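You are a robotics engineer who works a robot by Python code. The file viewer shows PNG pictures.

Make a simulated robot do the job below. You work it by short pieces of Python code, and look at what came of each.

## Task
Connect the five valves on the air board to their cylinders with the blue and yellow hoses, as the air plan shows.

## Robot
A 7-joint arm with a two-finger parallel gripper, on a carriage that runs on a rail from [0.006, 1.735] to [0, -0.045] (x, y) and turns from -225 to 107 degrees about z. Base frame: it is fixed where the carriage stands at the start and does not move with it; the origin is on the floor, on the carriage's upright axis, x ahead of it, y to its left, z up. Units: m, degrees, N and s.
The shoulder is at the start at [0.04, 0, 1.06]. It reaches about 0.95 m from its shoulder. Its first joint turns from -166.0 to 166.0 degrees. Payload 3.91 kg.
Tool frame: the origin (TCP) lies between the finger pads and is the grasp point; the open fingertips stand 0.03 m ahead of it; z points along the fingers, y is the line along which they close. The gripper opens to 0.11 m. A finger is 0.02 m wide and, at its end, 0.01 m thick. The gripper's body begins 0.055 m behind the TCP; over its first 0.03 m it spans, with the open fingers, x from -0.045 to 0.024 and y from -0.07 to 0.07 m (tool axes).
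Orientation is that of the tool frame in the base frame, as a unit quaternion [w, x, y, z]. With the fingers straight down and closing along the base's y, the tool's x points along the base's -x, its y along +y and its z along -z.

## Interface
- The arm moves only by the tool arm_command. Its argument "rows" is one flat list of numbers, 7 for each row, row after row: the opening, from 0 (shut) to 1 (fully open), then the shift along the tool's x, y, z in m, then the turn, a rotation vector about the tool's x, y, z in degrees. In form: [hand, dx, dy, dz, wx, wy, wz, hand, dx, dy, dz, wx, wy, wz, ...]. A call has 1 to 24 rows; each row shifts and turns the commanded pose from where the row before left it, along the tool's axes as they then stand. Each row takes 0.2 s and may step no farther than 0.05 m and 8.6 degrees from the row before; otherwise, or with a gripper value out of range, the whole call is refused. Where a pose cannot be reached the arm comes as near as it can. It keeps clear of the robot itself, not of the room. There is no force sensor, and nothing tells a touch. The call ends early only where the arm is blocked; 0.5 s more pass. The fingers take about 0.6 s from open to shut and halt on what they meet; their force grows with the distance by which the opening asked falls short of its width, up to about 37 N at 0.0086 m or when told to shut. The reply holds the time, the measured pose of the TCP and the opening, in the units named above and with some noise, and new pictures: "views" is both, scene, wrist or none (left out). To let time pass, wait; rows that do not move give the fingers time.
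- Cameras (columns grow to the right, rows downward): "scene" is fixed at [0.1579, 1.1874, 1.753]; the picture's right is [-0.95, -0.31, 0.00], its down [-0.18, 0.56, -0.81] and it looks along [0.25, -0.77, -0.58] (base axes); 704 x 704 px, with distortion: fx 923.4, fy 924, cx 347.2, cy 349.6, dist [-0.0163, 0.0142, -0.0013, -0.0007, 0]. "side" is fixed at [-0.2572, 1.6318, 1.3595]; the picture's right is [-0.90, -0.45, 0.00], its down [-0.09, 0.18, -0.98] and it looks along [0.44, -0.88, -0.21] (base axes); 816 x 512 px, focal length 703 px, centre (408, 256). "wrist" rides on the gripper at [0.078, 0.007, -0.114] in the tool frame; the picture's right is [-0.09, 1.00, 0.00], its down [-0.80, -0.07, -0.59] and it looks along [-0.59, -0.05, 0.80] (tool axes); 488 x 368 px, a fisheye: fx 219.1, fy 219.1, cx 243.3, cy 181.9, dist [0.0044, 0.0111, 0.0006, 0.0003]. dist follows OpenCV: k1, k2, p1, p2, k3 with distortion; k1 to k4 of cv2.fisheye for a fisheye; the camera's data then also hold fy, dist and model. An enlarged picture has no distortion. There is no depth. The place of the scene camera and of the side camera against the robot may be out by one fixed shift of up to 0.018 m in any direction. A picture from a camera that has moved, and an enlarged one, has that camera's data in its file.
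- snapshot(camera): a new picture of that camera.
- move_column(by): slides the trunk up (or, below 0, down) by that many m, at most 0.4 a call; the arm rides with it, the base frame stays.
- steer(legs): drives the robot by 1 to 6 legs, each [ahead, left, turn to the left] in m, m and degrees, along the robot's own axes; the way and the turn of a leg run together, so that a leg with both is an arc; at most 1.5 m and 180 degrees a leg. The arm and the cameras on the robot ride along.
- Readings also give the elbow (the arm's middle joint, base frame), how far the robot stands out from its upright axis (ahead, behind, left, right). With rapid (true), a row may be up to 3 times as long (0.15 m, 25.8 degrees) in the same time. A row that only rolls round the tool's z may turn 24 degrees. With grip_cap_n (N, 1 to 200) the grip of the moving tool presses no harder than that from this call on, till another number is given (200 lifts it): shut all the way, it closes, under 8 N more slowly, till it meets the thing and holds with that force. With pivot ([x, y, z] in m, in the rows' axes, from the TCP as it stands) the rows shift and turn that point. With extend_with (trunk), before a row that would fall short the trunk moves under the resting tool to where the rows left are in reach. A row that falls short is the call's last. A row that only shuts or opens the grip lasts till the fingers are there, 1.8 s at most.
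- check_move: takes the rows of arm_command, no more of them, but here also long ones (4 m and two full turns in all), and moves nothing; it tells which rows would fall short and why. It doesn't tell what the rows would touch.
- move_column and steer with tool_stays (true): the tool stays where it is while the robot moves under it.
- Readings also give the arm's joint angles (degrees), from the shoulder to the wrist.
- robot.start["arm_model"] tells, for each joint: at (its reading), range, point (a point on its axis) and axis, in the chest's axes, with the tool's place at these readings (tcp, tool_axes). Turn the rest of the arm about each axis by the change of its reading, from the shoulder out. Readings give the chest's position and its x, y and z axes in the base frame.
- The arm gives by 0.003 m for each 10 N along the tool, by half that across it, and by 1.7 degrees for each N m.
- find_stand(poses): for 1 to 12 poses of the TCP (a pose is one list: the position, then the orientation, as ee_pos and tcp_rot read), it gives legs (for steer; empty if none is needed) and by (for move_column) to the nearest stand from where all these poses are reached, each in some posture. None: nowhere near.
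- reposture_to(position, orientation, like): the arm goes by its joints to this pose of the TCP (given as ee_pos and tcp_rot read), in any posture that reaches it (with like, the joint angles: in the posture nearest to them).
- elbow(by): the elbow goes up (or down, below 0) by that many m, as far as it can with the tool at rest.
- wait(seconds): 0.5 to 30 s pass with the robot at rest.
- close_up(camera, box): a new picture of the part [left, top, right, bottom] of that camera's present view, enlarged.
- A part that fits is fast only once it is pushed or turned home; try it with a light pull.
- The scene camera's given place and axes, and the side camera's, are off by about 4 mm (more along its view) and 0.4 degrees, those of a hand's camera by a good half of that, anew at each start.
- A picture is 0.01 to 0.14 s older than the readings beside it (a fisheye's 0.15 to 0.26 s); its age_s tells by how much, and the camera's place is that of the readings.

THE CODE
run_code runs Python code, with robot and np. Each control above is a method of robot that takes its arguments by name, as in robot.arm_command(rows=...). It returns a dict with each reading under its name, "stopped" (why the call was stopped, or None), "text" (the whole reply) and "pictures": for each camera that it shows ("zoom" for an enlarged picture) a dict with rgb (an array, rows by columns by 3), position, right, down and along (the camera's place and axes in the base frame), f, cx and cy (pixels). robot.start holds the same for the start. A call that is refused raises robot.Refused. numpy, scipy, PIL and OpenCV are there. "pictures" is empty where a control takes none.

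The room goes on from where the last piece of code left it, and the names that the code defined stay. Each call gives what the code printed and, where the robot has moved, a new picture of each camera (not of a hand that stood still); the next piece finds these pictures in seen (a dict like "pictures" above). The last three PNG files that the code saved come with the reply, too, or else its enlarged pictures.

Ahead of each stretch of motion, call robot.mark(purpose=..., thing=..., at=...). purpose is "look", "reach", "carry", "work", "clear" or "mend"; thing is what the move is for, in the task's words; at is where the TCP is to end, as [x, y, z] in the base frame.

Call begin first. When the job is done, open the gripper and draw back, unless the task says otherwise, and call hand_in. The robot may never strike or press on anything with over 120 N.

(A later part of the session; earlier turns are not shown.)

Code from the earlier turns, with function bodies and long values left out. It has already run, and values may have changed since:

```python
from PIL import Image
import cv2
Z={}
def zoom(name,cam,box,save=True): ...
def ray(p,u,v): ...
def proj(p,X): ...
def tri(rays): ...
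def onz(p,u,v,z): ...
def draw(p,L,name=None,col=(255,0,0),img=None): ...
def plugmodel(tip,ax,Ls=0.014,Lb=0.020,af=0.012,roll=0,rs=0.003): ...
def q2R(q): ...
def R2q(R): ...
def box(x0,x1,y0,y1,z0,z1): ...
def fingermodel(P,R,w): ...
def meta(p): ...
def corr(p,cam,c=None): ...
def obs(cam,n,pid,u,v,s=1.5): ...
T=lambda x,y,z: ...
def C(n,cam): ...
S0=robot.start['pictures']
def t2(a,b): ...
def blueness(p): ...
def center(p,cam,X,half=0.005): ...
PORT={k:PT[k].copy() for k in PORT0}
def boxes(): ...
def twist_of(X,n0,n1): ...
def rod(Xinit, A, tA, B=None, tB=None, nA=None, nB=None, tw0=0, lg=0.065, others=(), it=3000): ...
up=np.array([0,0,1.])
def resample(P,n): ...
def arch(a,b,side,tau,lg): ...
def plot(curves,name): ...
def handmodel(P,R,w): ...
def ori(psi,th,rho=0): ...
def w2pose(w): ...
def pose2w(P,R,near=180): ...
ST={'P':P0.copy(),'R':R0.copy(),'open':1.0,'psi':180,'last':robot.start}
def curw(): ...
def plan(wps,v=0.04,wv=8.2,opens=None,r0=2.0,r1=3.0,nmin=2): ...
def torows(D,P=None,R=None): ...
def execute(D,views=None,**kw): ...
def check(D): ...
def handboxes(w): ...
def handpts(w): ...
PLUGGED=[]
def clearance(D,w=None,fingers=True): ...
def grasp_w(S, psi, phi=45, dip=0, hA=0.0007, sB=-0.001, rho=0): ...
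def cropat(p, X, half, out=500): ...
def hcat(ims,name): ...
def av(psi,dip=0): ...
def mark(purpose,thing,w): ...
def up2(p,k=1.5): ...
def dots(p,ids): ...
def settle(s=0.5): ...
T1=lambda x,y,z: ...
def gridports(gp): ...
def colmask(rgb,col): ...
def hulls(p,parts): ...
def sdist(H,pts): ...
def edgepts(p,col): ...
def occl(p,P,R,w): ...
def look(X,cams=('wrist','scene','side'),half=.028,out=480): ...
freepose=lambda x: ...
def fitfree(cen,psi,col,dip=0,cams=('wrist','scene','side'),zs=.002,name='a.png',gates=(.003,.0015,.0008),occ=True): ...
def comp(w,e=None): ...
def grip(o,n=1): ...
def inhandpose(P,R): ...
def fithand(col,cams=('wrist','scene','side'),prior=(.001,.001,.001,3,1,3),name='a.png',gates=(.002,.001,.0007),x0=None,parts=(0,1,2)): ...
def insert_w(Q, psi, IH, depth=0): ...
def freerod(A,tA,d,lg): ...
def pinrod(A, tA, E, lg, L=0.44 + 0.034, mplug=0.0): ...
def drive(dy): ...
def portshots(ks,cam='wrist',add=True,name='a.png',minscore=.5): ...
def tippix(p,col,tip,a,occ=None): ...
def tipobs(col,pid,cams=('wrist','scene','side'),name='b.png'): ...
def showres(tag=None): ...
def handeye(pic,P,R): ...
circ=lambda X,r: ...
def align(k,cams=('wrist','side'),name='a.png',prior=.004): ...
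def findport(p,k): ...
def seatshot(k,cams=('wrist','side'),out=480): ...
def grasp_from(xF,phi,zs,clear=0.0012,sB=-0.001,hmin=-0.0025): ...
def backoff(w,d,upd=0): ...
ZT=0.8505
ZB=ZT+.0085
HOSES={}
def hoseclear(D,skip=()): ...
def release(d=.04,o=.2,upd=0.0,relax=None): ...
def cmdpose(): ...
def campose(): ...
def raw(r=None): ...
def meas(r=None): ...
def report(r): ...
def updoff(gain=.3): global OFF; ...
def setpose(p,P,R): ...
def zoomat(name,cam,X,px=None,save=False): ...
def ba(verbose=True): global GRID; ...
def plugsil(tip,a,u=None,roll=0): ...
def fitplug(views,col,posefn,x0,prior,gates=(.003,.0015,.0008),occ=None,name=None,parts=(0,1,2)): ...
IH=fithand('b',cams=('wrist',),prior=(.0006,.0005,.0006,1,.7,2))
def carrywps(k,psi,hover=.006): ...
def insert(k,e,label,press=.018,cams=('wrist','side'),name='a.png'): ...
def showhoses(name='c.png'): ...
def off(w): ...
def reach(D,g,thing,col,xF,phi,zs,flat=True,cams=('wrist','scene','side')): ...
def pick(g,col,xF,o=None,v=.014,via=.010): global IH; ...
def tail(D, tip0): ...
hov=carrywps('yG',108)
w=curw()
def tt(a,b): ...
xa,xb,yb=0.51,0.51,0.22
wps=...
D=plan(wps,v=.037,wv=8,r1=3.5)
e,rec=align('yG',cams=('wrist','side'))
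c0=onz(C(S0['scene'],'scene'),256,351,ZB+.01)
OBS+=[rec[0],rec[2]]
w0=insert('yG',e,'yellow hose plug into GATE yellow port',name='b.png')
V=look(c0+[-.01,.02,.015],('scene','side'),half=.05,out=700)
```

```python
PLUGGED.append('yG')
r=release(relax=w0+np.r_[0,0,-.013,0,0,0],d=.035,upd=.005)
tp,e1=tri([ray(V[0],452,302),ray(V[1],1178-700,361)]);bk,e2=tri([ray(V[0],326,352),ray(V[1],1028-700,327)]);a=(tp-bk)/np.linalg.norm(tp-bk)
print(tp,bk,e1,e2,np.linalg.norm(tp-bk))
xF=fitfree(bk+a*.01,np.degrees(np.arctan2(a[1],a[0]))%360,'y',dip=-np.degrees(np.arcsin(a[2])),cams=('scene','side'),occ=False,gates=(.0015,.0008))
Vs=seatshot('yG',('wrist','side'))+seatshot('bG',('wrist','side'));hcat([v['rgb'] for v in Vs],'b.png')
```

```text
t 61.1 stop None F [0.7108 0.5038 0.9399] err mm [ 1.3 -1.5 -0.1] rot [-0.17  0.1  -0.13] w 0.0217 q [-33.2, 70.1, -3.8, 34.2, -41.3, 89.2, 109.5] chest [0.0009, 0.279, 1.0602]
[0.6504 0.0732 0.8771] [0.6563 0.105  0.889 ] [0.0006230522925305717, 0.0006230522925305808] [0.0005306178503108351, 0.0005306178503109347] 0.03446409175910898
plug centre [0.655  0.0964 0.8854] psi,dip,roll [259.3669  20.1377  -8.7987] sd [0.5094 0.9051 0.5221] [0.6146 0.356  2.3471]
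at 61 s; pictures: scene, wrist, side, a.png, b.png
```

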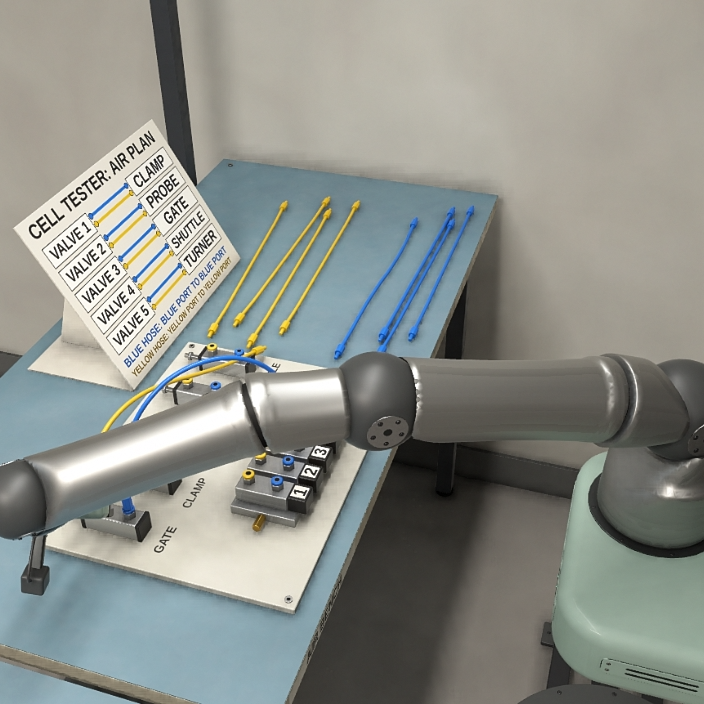

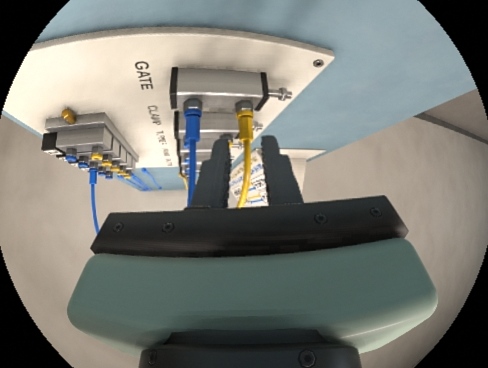

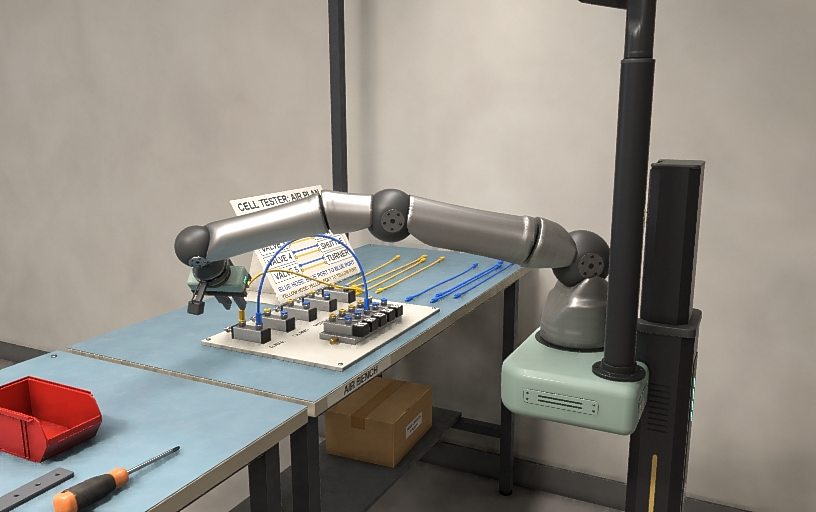

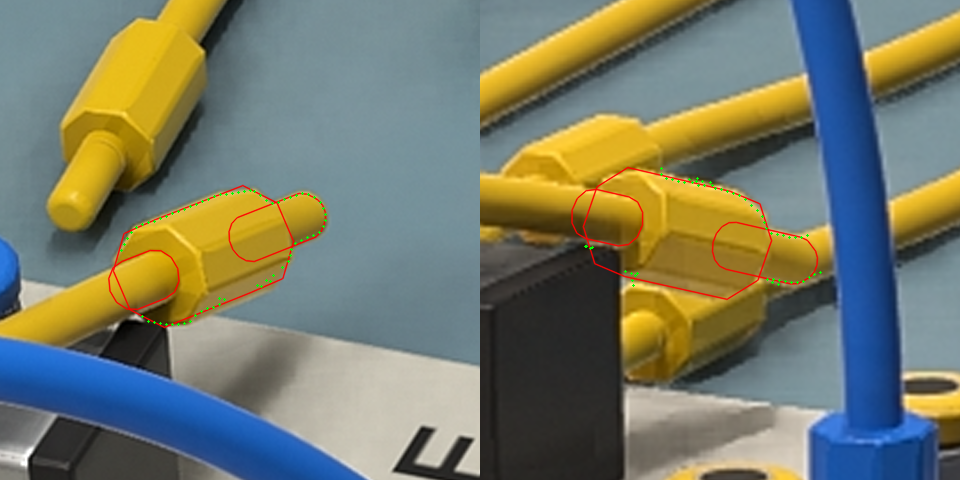

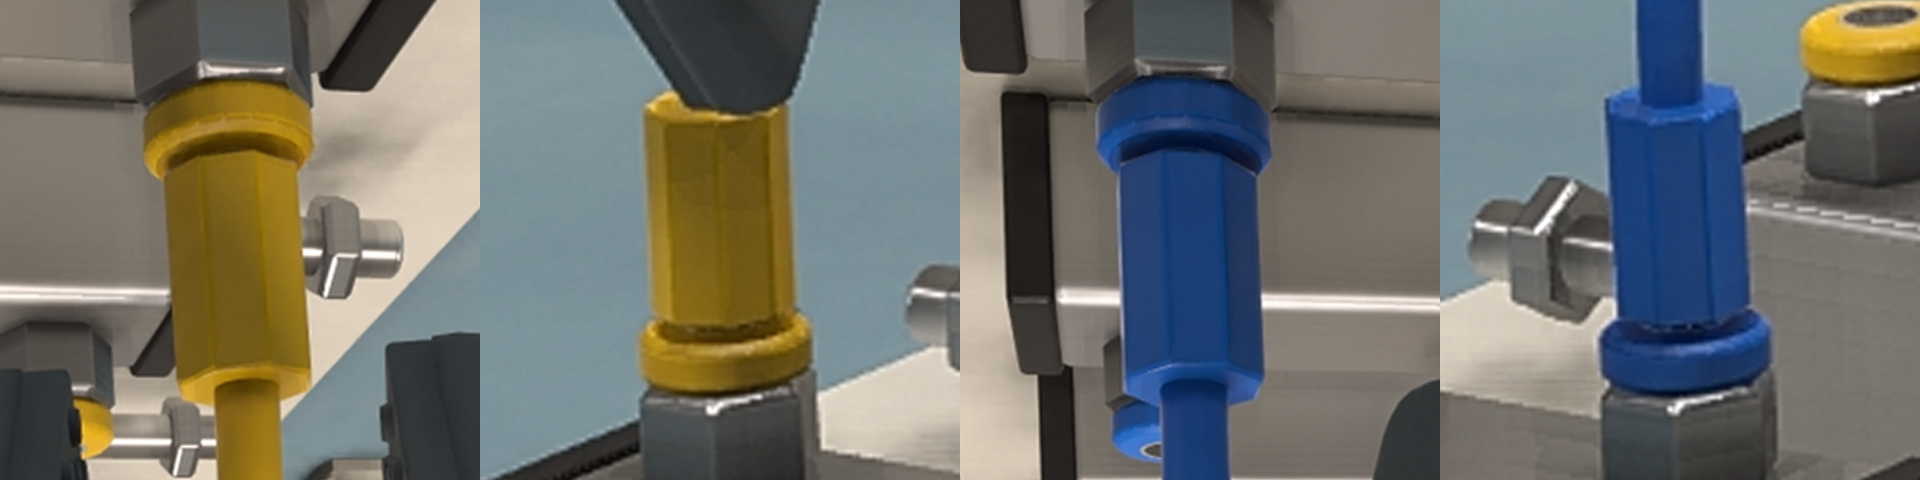

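```python
HOSES['cur']=pinrod(PORT['yG']+up*.021,up,xF[:3]+av(xF[3],xF[4])*.024,.125,mplug=.03)
g=grasp_from(xF,47,ZB);pre=backoff(g,.012,.018)
D=plan([[0.708,0.50,1.02,128,-35],[0.70,0.39,1.075,172,-12],[0.675,0.20,1.01,228,12],pre],v=.042,wv=8.45,r0=1.5,r1=2.5)
print(g,len(D),check(D),clearance(D),clearance([np.r_[g,.2]]),hoseclear(D))
```

```text
hA -2.5
[  0.6548   0.0954   0.8833 259.3669  22.8623   0.    ] 22 every row is in reach {'fingers': (13.8, 21), 'body': (79.9, 21), 'cam': (123.9, 0)} {'fingers': (6.2, 0), 'body': (50.5, 0), 'cam': (126.5, 0)} {'bGf': (21, 0), 'curf': (29, 0)}
at 61 s; pictures: scene, wrist, side
```

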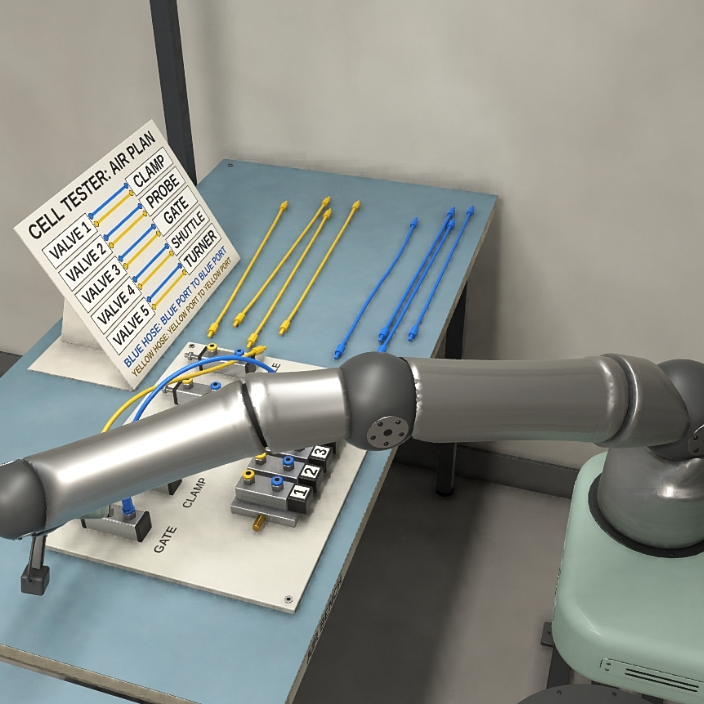

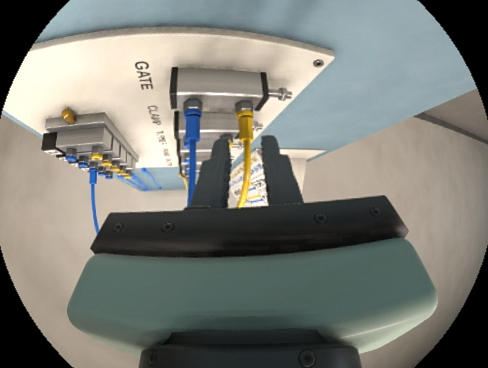

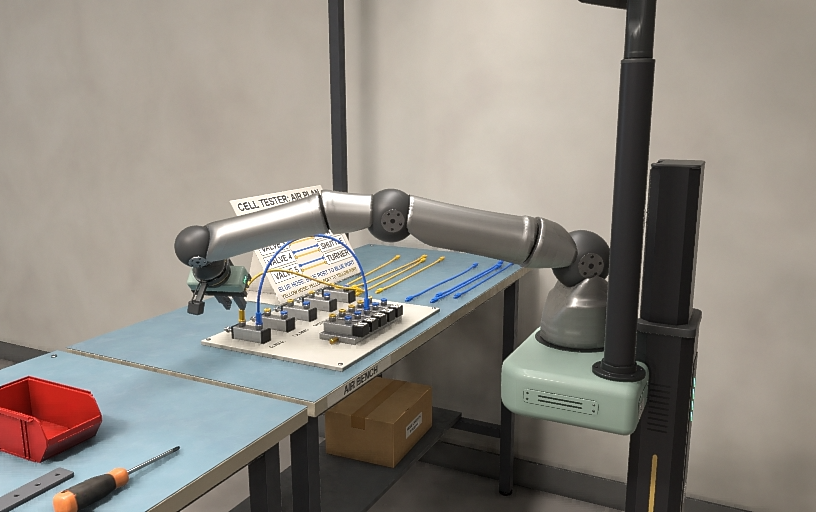

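```python
xF,g=reach(D,g,'free end of the yellow hose','y',xF,47,ZB,flat=False);print(g,clearance([np.r_[g,.2]]))
```

```text
t 65.8 stop None F [0.6562 0.0988 0.912 ] err mm [ 0.6 -1.1 -0.4] rot [0.01 0.09 0.02] w 0.0217 q [24.8, 52.3, 29.7, 72.2, -49.3, 71.1, -62.7] chest [0.0007, 0.2793, 1.0604]
t 66.3 stop None F [0.6564 0.0993 0.9121] err mm [ 0.7 -0.6 -0.3] rot [-0.   -0.07  0.05] w 0.0217 q [24.7, 52.3, 29.7, 72.2, -49.3, 71.1, -62.6] chest [0.0008, 0.2793, 1.0604]
OFF [ 0.92 -0.71  0.35] [ 0.03  0.01 -0.04] cam [ 0.  -1.3  0.4]
plug centre [0.6553 0.0955 0.885 ] psi,dip,roll [259.6928  19.9913  -8.9858] sd [0.2084 0.2744 0.2772] [0.285  0.3175 1.861 ]
hA -2.5
[  0.6551   0.0946   0.8828 259.6928  23.0087   0.    ] {'fingers': (6.3, 0), 'body': (49.9, 0), 'cam': (126.0, 0)}
at 66 s; pictures: scene, wrist, side, b.png
```

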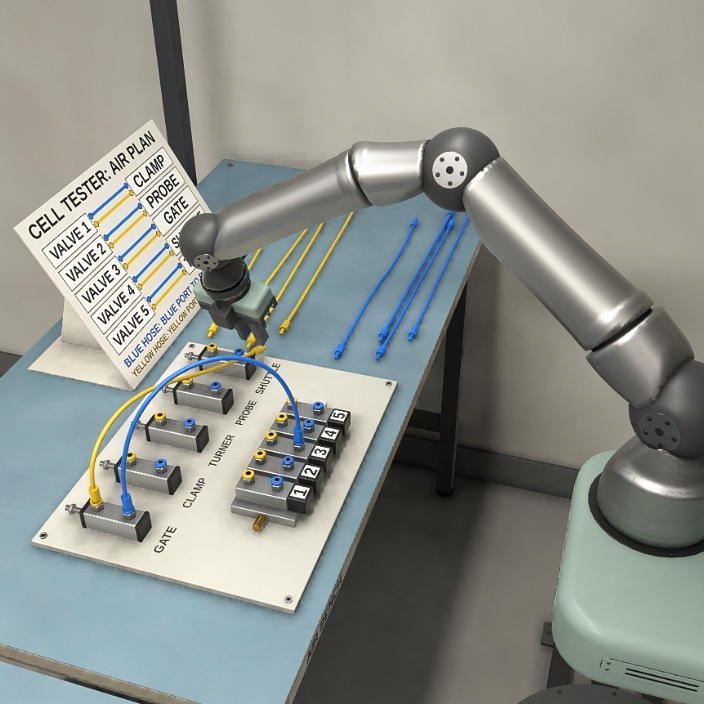

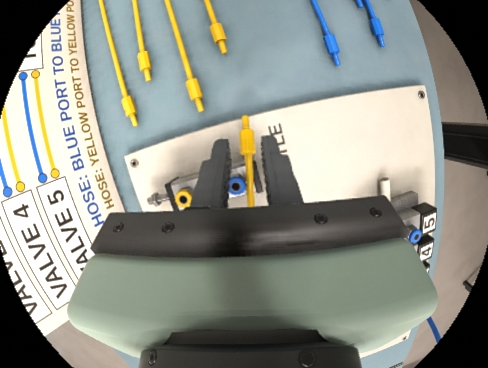

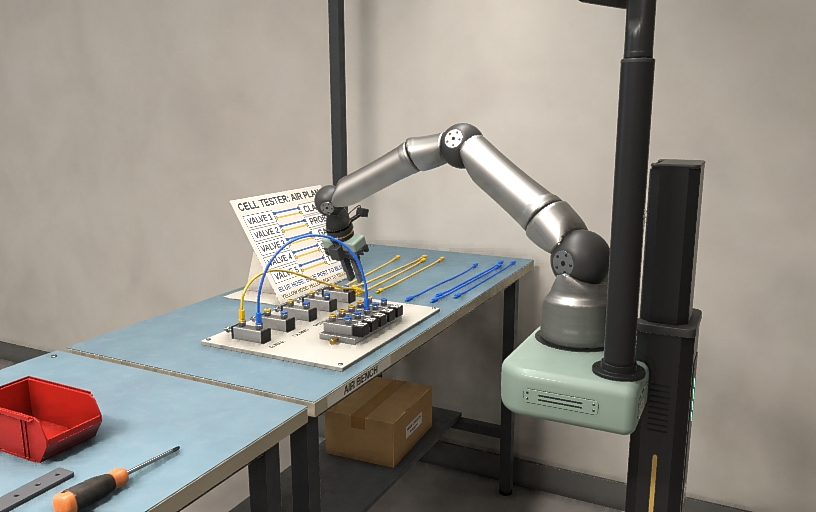

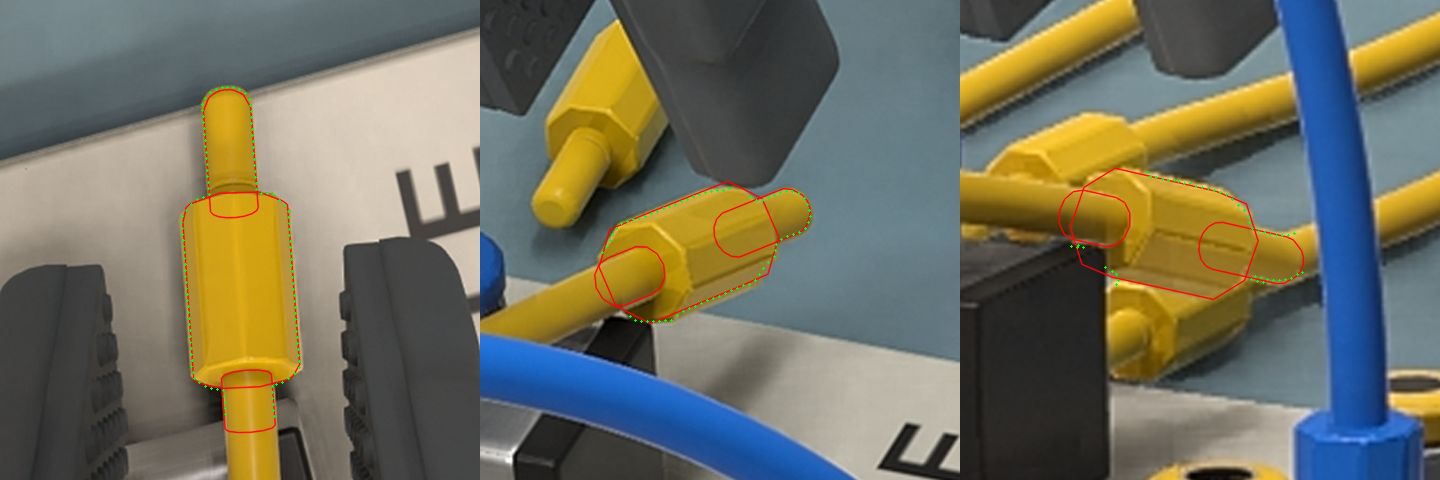

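```python
pick(g,'y',xF);del HOSES['cur']
hov=carrywps('y3',255);w=curw()
D=plan([w+np.r_[0,.002,.03,0,-5,0],[0.615,0.17,0.985,258,-15],[0.558,0.28,0.98,256,-43],hov+np.r_[0,0,.015,0,0,0],hov],v=.028,wv=8,r1=4)
ck=check(D);print(len(D),ck,clearance(D[2:]),hoseclear(D))
assert 'every row' in ck and 0.0095<ST['last']['width']<.0125
mark('carry','free end of the yellow hose',hov)
r=execute(D);r=settle();updoff()
e,rec=align('y3',cams=('wrist','scene','side'),name='b.png')
```

```text
t 68.2 stop None F [0.6562 0.0953 0.8827] err mm [2.  0.  0.2] rot [ 0.08 -0.06  0.3 ] w 0.0115 q [24.7, 54.2, 28.5, 73.3, -50.4, 68.0, -61.7] chest [0.0008, 0.2793, 1.0604]
t 68.7 stop None F [0.6562 0.0953 0.8828] err mm [2.  0.  0.3] rot [ 0.08 -0.06  0.3 ] w 0.0115 q [24.7, 54.2, 28.5, 73.3, -50.4, 68.0, -61.6] chest [0.0008, 0.2793, 1.0604]
OFF [ 1.13 -0.71  0.29] [0.05 0.01 0.02] cam [ 2.  -1.7 -0.5]
expected [-0.0011  0.2055 27.5738] [47.0473  0.      0.    ]
in hand [ 0.6487 -0.2261 27.5722] [47.7427 -0.5548 -0.0159] sd [0.2682 0.0922 0.5306] [0.8395 0.2599 1.9902] tip [0.6518 0.0726 0.8773] axis [-0.1591 -0.9303 -0.3304]
15 every row is in reach {'fingers': (14.8, 12), 'body': (67.7, 12), 'cam': (80.4, 12)} {'bGf': (11, 12), 'bGb': (40, 14)}
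t 72.2 stop None F [0.5501 0.3041 0.9397] err mm [ 1.4 -1.7  0.9] rot [-0.28  0.05 -0.12] w 0.0115 q [64.5, 56.2, 67.0, 109.6, -3.9, 38.2, -84.4] chest [0.0011, 0.2803, 1.0605]
t 72.7 stop None F [0.55   0.3042 0.9396] err mm [ 1.3 -1.6  0.8] rot [-0.28  0.05 -0.12] w 0.0115 q [64.5, 56.2, 67.0, 109.6, -3.9, 38.1, -84.4] chest [0.0011, 0.2802, 1.0605]
OFF [ 1.2  -1.16  0.35] [-0.04  0.03 -0.  ] cam [ 1.5 -3.3 -0.1]
wrist port [0.9  0.82] 0.61 tip [ 0.13 -0.29] -0.02
scene port [-0.13 -0.05] 0.96 tip [0.26 1.38] -0.16
side port [-0.09 -0.31] 0.61 tip [-0.07 -0.3 ] 0.34
predicted port-tip [-0.0367  0.4829 -6.0492] measured [-0.3884  1.2684 -4.9985] sd [0.0918 0.1979 0.185 ] res [-1.   0.6  2.1  3.3 -0.6 -2.1] axis [-0.0006 -0.0008 -1.    ]
at 73 s; pictures: scene, wrist, side, a.png, b.png
```

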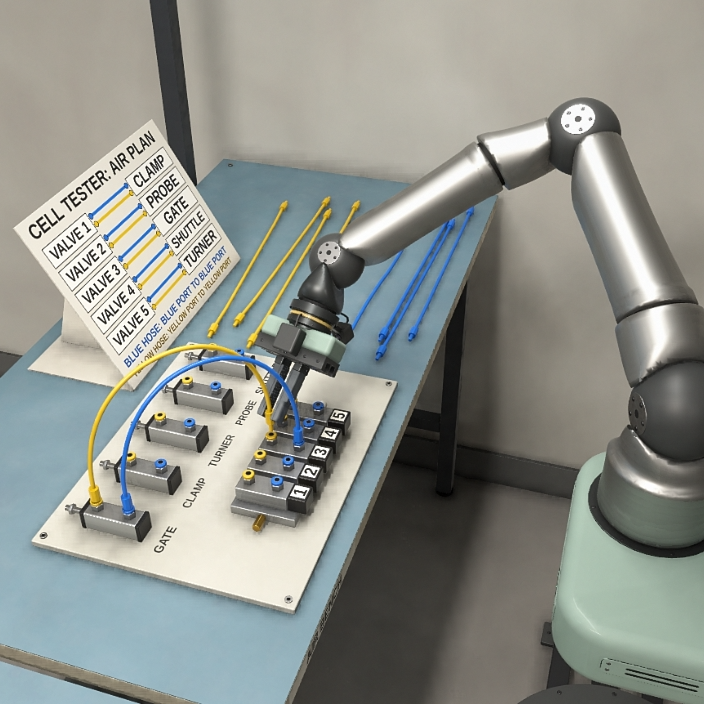

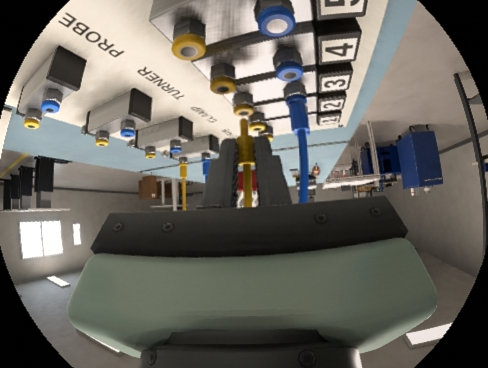

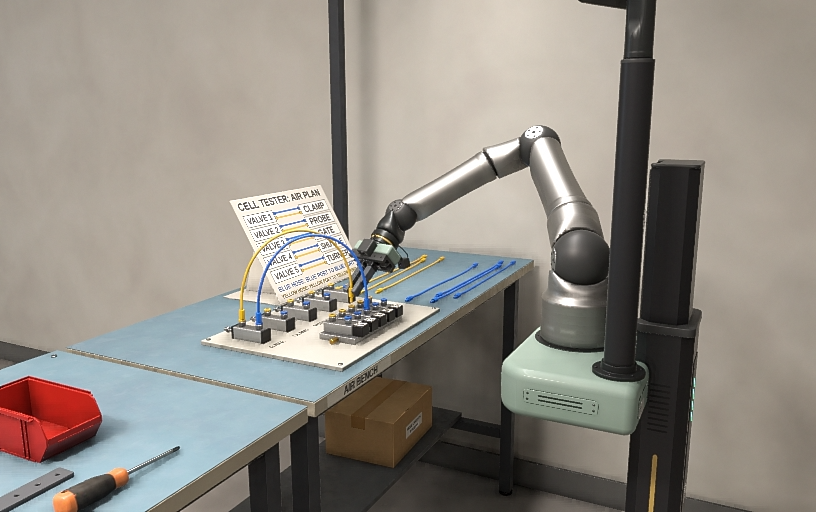

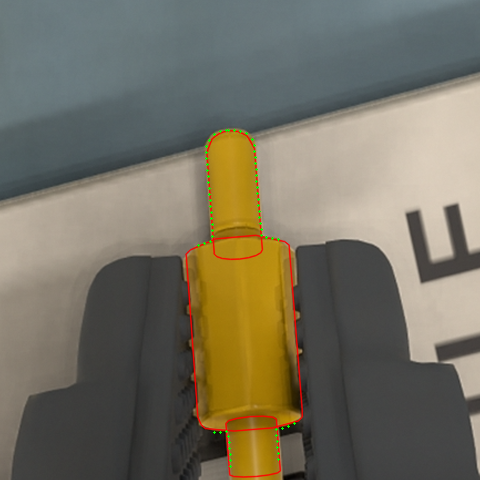

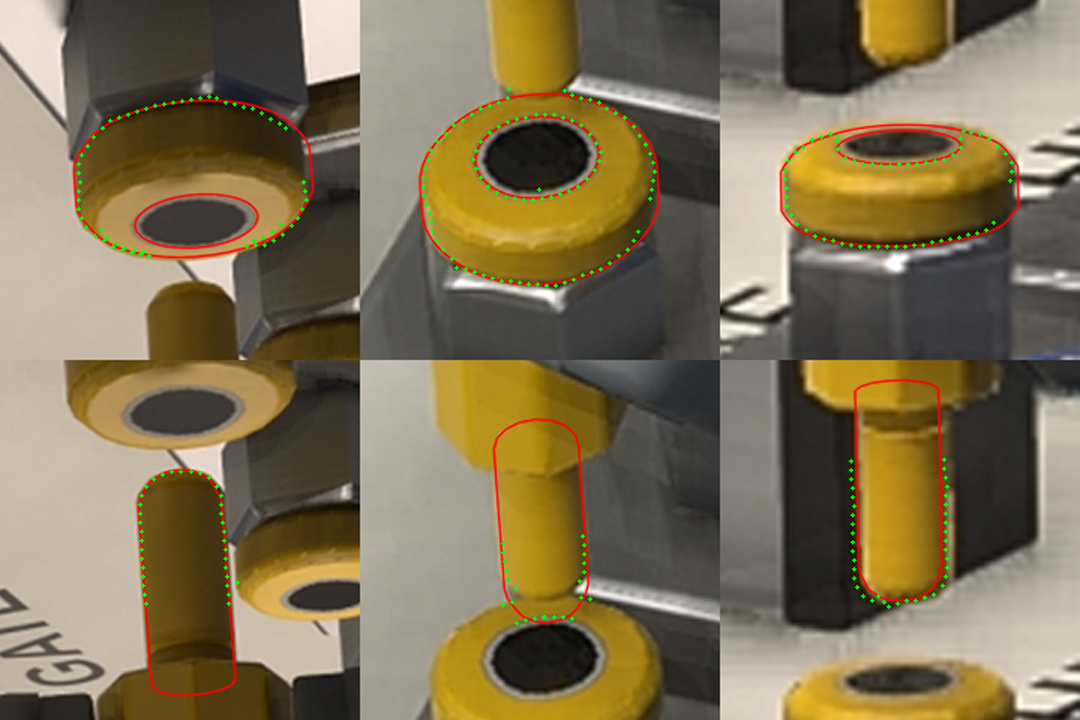

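```python
def align(k,cams=('wrist','side'),name='a.png',prior=.003,adj={}):
    P,R=meas();t,a,_,_=inhandpose(P,R)(IH);A_=[];b_=[];ims=[];rec=[]
    for c in cams:
        p=zoomat('t',c,PORT[k]+up*.008);uvp,dp,s,imp=findport(p,k)
        q=cropat(p,t-a*.004,.012,240);uv,d,bias,im=tippix(q,k[0],t,a,(P,R,ST['last']['width']));kk=q['f']/p['f'];uvt=np.array([(uv[0]-q['cx'])/kk+p['cx'],(uv[1]-q['cy'])/kk+p['cy']])
        uvt=uvt+np.array(adj.get(c,[0,0]))*10/kk
        J=np.stack([(proj(p,t+e*1e-4)[0]-proj(p,t)[0])/1e-4 for e in np.eye(3)],1)
        pred=proj(p,PORT[k])[0]-proj(p,t)[0];sg=(.00012 if c=='wrist' else .00018)*p['f']/np.linalg.norm(t-p['position'])
        vz=J[:,2]/np.linalg.norm(J[:,2]);Wt=np.array([[vz[1],-vz[0]],vz*(.03 if c=='scene' else .5)])/sg
        A_.append(Wt@J);b_.append(Wt@(uvp-uvt-pred));ims.append(np.vstack([imp,im]));print(c,'port',dp.round(2),'%.2f'%s,'tip',d.round(2),'%.2f'%bias)
        if c=='wrist': rec.append((c,meta(Z['t']),k,uvp,1.5))
    A_=np.vstack(A_+[np.eye(3)/prior]);b_=np.concatenate(b_+[np.zeros(3)]);e=np.linalg.lstsq(A_,b_,rcond=None)[0]
    Image.fromarray(cv2.resize(np.hstack(ims),None,fx=1.5,fy=1.5,interpolation=cv2.INTER_CUBIC)).save(name)
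    print('predicted port-tip',(PORT[k]-t)*1000,'measured',(PORT[k]-t+e)*1000,'sd',np.sqrt(np.diag(np.linalg.inv(A_.T@A_)))*1000,'res',(A_@e-b_)[:-3].round(1))
    return PORT[k]-t+e,rec
e,rec=align('y3',cams=('wrist','scene','side'),name='b.png',adj={'side':[.2,0]})
assert np.linalg.norm(e[:2]-[-.0005,.0018])<.0007
OBS+=rec
w0=insert('y3',e,'yellow hose plug into valve 3 yellow port',cams=('wrist','scene','side'))
```

```text
wrist port [0.9  0.82] 0.65 tip [ 0.13 -0.28] -0.01
scene port [-0.13 -0.05] 0.97 tip [0.26 1.37] -0.15
side port [-0.09 -0.3 ] 0.61 tip [-0.07 -0.29] 0.33
predicted port-tip [-0.0367  0.4829 -6.0492] measured [-0.3904  1.7286 -5.4216] sd [0.0923 0.2134 0.2051] res [ 0.1 -0.5 -0.5 -0.3  0.7  0.7]
t 73.7 stop None F [0.548  0.3054 0.9279] err mm [-0.3 -2.1  1.5] rot [-0.23 -0.18 -0.22] w 0.0115 q [63.9, 57.2, 66.1, 110.0, -4.4, 36.8, -84.9] chest [0.001, 0.28, 1.0606]
t 75.1 stop None F [0.5503 0.3059 0.9188] err mm [ 2.1 -1.1 -3.8] rot [-0.29 -0.1  -0.19] w 0.0115 q [63.7, 57.8, 65.5, 110.2, -4.8, 36.1, -85.2] chest [0.0014, 0.2802, 1.0602]
t 75.7 stop None F [0.5502 0.3059 0.9189] err mm [ 2.  -1.1 -3.7] rot [-0.46  0.04 -0.05] w 0.0115 q [63.6, 57.6, 65.4, 110.2, -4.9, 36.0, -85.0] chest [0.0014, 0.2801, 1.0604]
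at 76 s; pictures: scene, wrist, side, b.png, a.png
```

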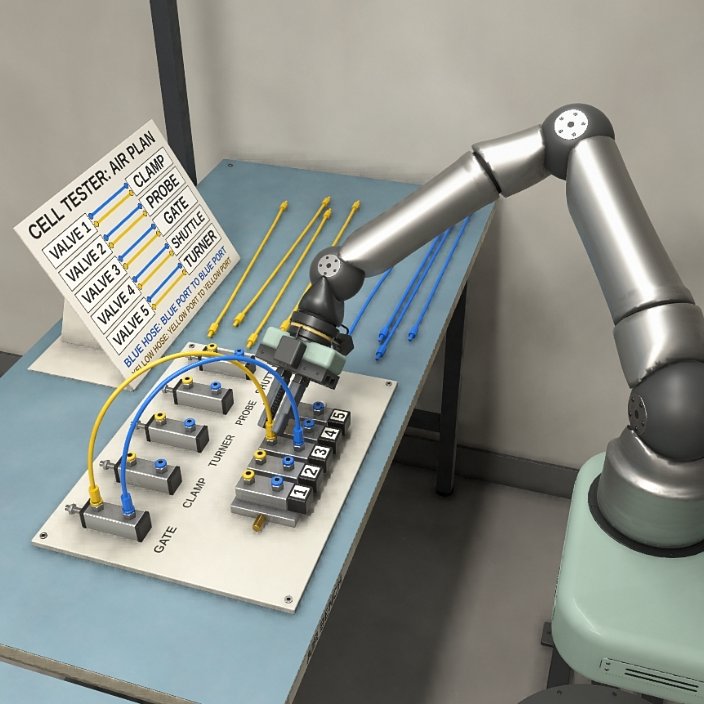

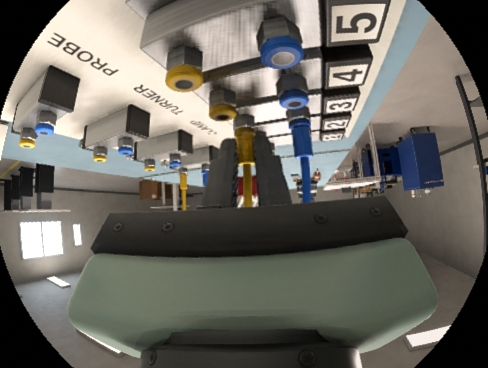

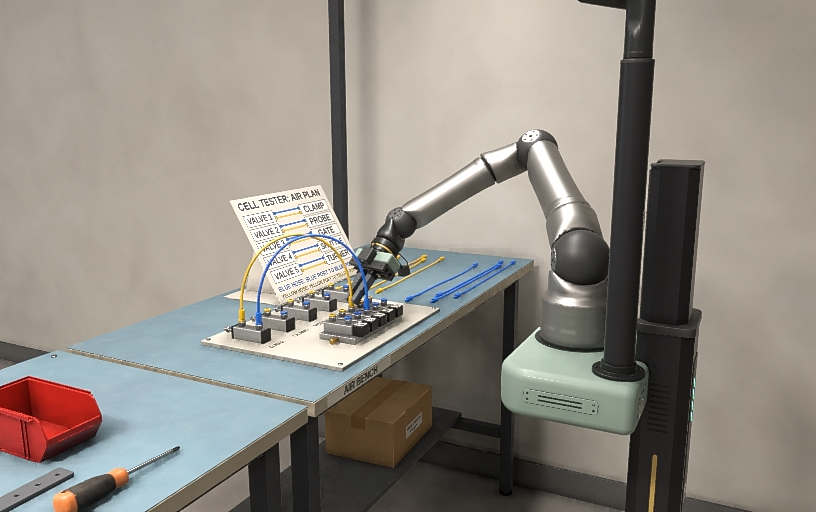

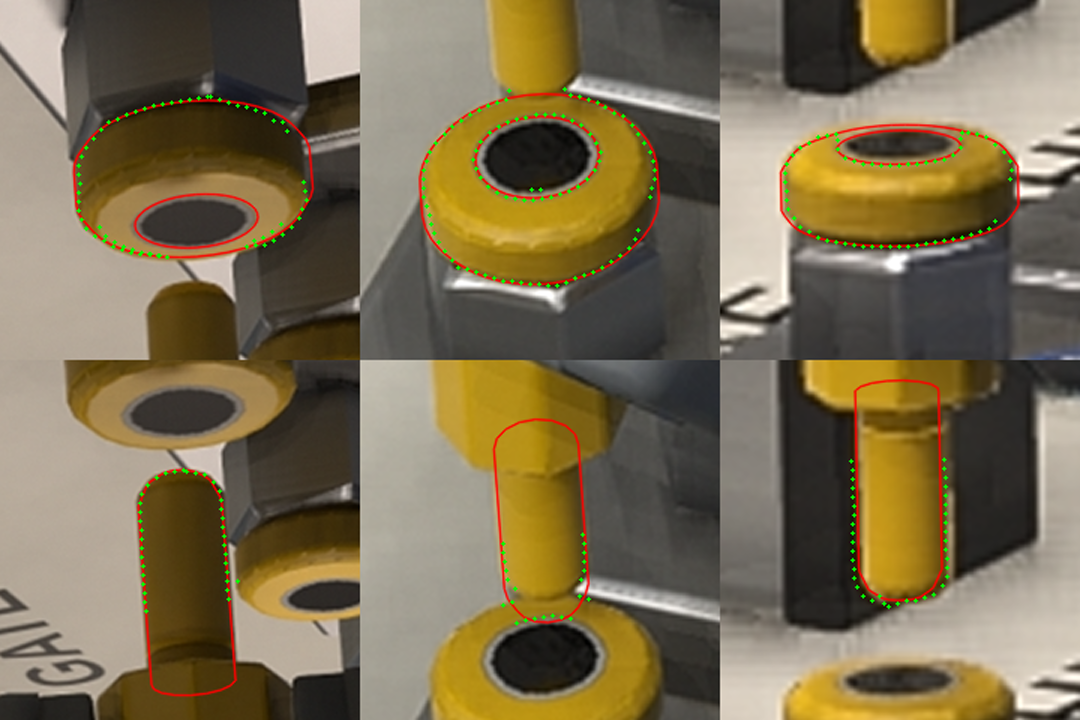

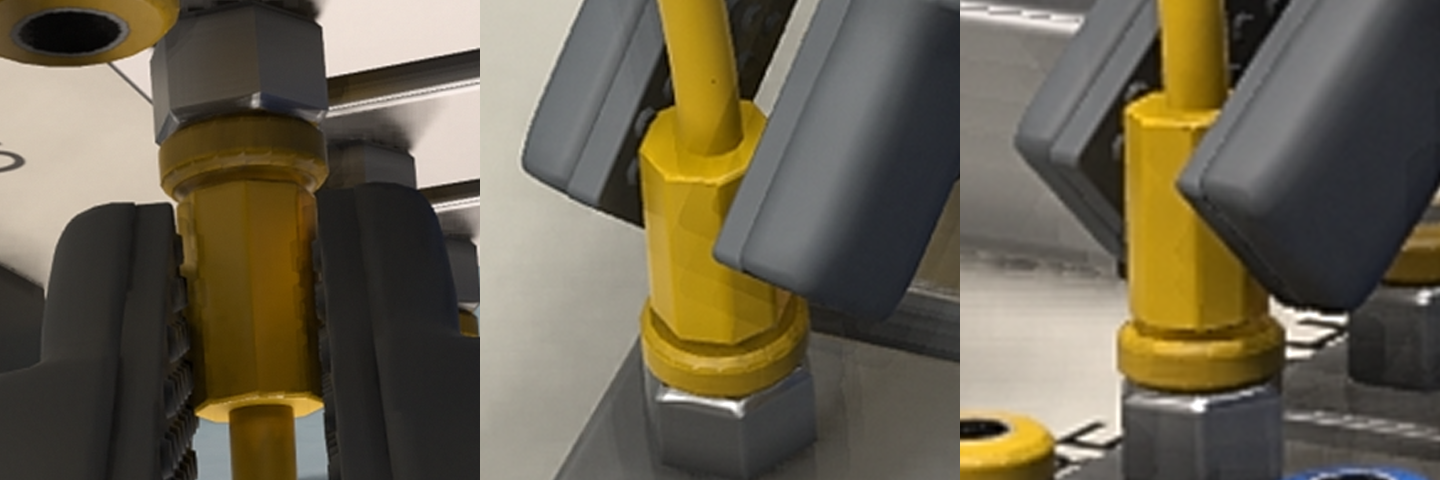

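```python
PLUGGED.append('y3');HOSES['yG']=arch('y3','yG',1,-70,.125)[0][1:-1]
def release(d=.04,o=.2,upd=0.0,relax=None,more=[],v=.025,dry=False,wv=8.4):
    w=curw() if relax is None else relax;b=backoff(w,d,upd)
    o0=ST['open'];ST['open']=o;P_,R_=ST['P'],ST['R'];ST['P'],ST['R']=w2pose(w)
    D=plan([b]+more,v=v,r0=2,r1=2 if more else 1,wv=wv);ST['open']=o0;ST['P'],ST['R']=P_,R_
    D=np.vstack([np.r_[w,o],np.r_[w,o],D])
    if dry: print(len(D),check(D),clearance(D[4:]),hoseclear(D[4:]));return D
    mark('clear','hose plug',D[-1]);return execute(D)
t_=np.array([0.6532,0.0054,ZT+.006])
xF=fitfree(t_-av(92.9)*.024,92.9,'y',cams=('scene',),occ=False,zs=.0002);xF[4]=0
more=[[0.555,0.235,1.0,225,-33],[0.59,0.21,1.02,185,-12]]
release(relax=w0+np.r_[0,0,-.013,0,0,0],more=more,v=.03,dry=True)
```

```text
plug centre [ 0.6545 -0.0198  0.8565] psi,dip,roll [ 93.9212  -3.2766 -18.376 ] sd [0.1924 0.4363 0.1997] [1.1896 1.879  2.8892]
15 every row is in reach {'fingers': (39.2, 0), 'body': (95.2, 0), 'cam': (121.6, 0)} {'bGf': (26, 0), 'yGf': (31, 0)}
at 76 s; pictures: scene, wrist, side, a.png
```

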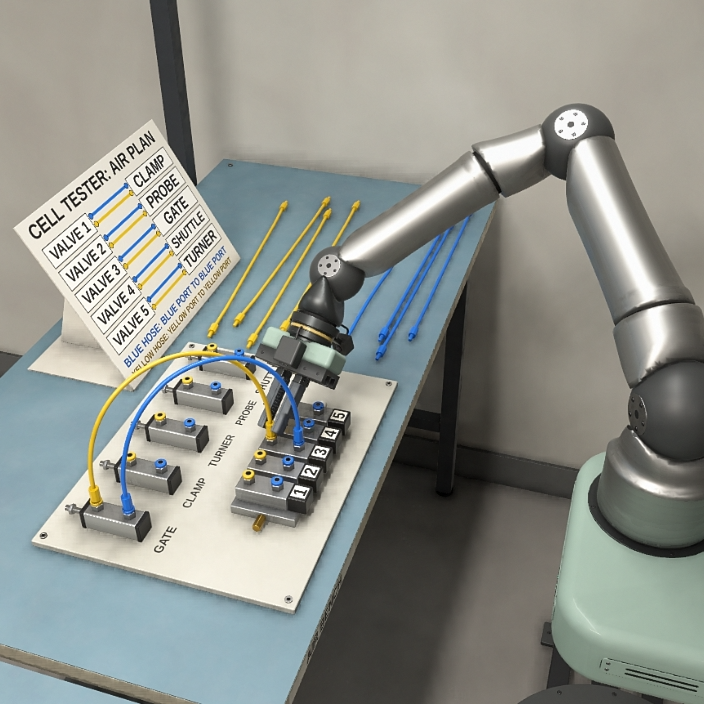

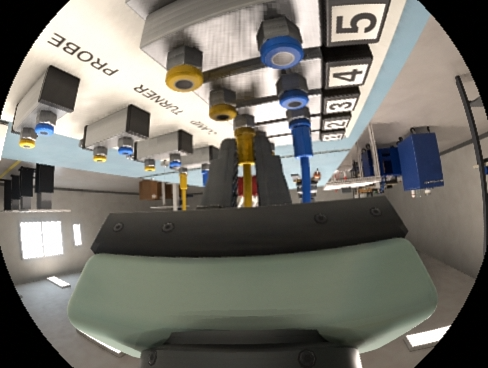

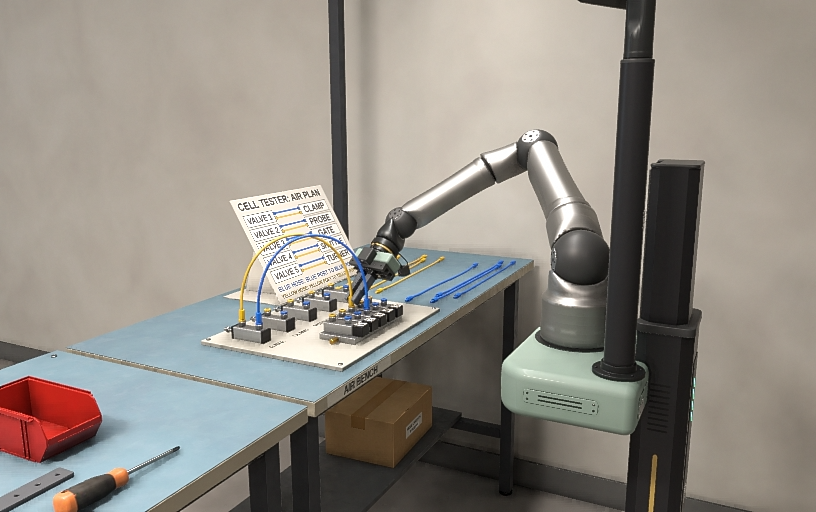

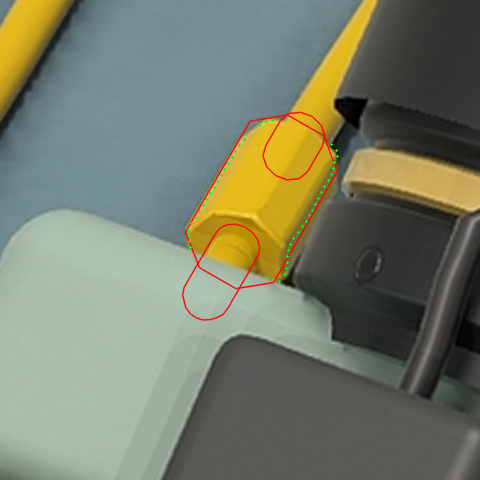

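```python
r=release(relax=w0+np.r_[0,0,-.013,0,0,0],more=more,v=.03)
g=grasp_from(np.r_[xF[:3],92.9,0],47,ZT);mark('reach','yellow hose',g)
r=drive(-0.31)
xF=fitfree(xF[:3],92.9,'y',cams=('scene','side'),occ=False,zs=.0003);xF[4]=0
g=grasp_from(xF,47,ZT);pre=backoff(g,.012,.02)
D=plan([[0.64,-0.06,0.96,128,23],pre],v=.04,wv=8.4,r0=1.5,r1=2.5)
print(g,len(D),check(np.vstack([D,np.r_[g,.2]])),clearance(D),hoseclear(D));showhoses()
```

```text
t 79.0 stop None F [0.5915 0.208  1.02  ] err mm [ 1.5 -2.   0. ] rot [-0.16  0.05 -0.18] w 0.0225 q [31.2, 24.4, 29.4, 98.3, -12.9, 48.9, -2.5] chest [0.0011, 0.2803, 1.0605]
hA 1.2
t 81.2 stop None F [ 0.5899 -0.1037  1.0205] err mm [ 1.5 -0.2  0.5] rot [-0.16 -0.07 -0.04] w 0.0225 q [31.2, 24.4, 29.5, 98.3, -12.9, 48.8, -2.6] chest [-0.0003, -0.0317, 1.0596]
[0.0007, -0.0277, -0.1] [[1.0, -0.0023, 0.0001], [0.0023, 1.0, 0.0], [-0.0001, 0.0, 1.0]]
plug centre [ 0.6538 -0.0183  0.8564] psi,dip,roll [91.1995  1.1155  5.4655] sd [0.3656 0.642  0.2628] [0.4565 0.4827 2.8488]
hA 1.3
[ 0.6538 -0.0166  0.8585 91.1995 43.      0.    ] 15 every row is in reach {'fingers': (30.0, 14), 'body': (71.9, 14), 'cam': (163.3, 14)} {}
at 81 s; pictures: scene, wrist, side, a.png, c.png
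```

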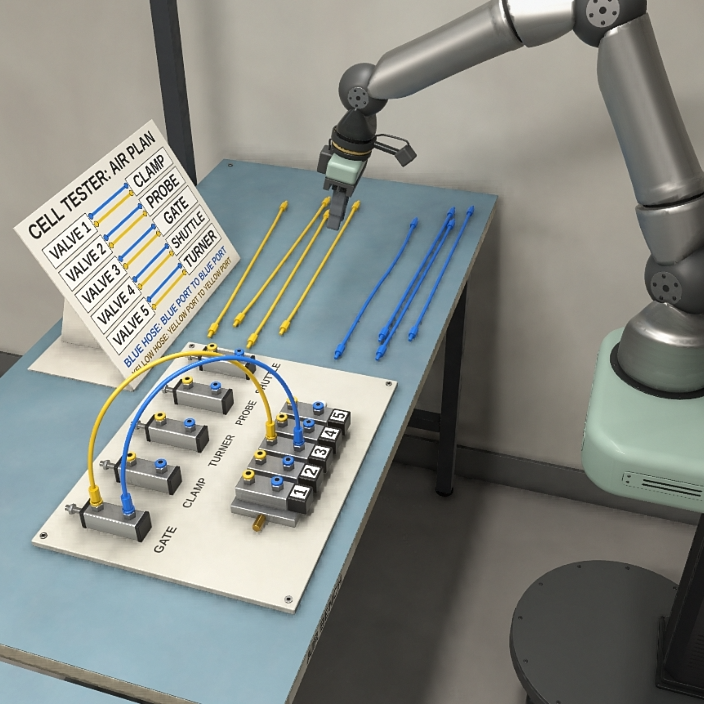

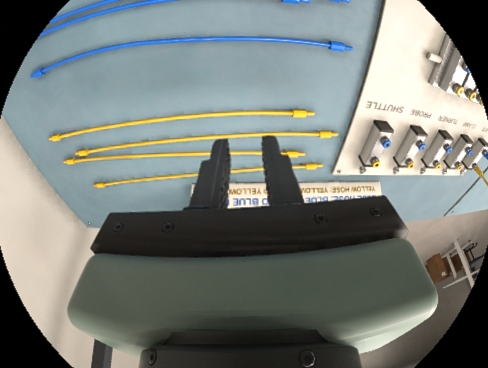

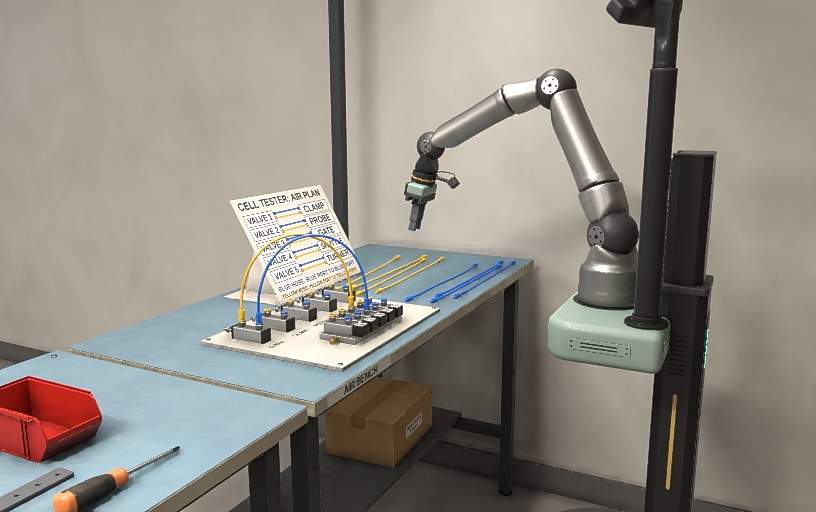

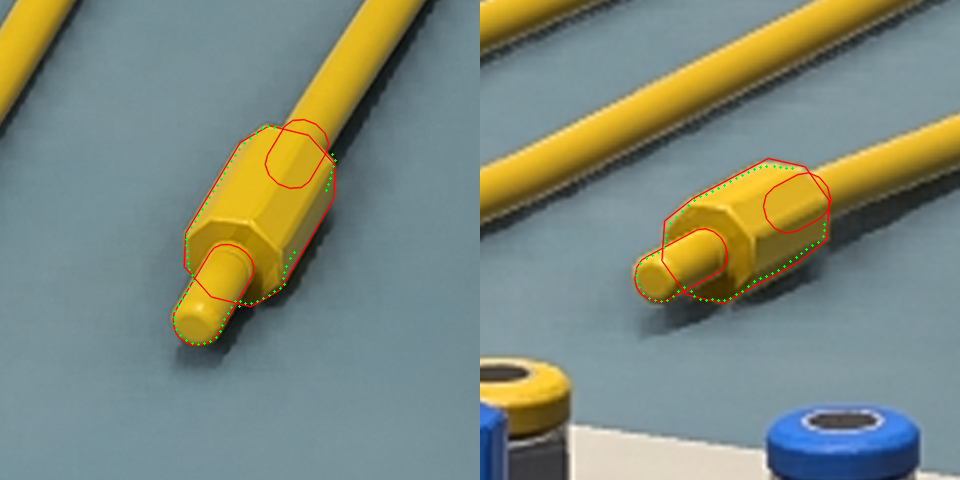

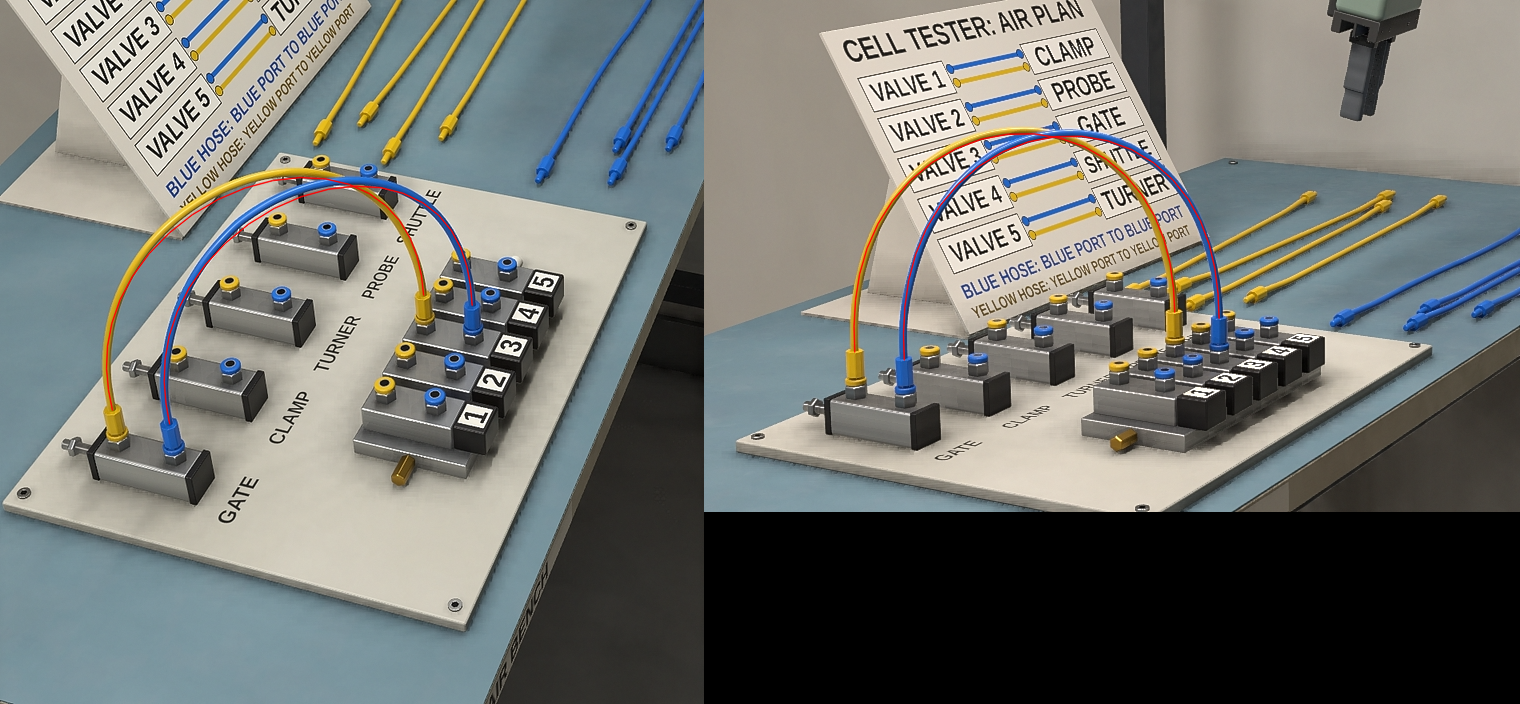

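```python
updoff(.5)
xF,g=reach(D,g,'yellow hose','y',xF,47,ZT)
print(g)
```

```text
OFF [ 1.28 -0.87  0.04] [-0.07 -0.01 -0.04] cam [ 1.2 -1.2 -1.3]
t 85.1 stop None F [ 0.6564 -0.0242  0.8855] err mm [ 2.5  0.7 -1.8] rot [-0.28 -0.13  0.23] w 0.0225 q [26.7, 56.6, 22.9, 73.5, 24.9, 65.3, 63.5] chest [-0.001, -0.0327, 1.0591]
t 85.6 stop None F [ 0.6564 -0.0242  0.8856] err mm [ 2.5  0.7 -1.7] rot [-0.28 -0.13  0.23] w 0.0225 q [26.7, 56.5, 22.9, 73.6, 24.9, 65.3, 63.5] chest [-0.001, -0.0327, 1.0591]
OFF [ 1.53 -0.5  -0.34] [-0.11 -0.05  0.03] cam [ 1.6 -0.3 -0.6]
plug centre [ 0.6543 -0.0195  0.856 ] psi,dip,roll [91.8056  1.0473  3.6927] sd [0.202  0.2771 0.2319] [0.2382 0.4068 2.0181]
hA 0.8
[ 0.6543 -0.0178  0.8581 91.8056 43.      0.    ]
at 86 s; pictures: scene, wrist, side, b.png
```

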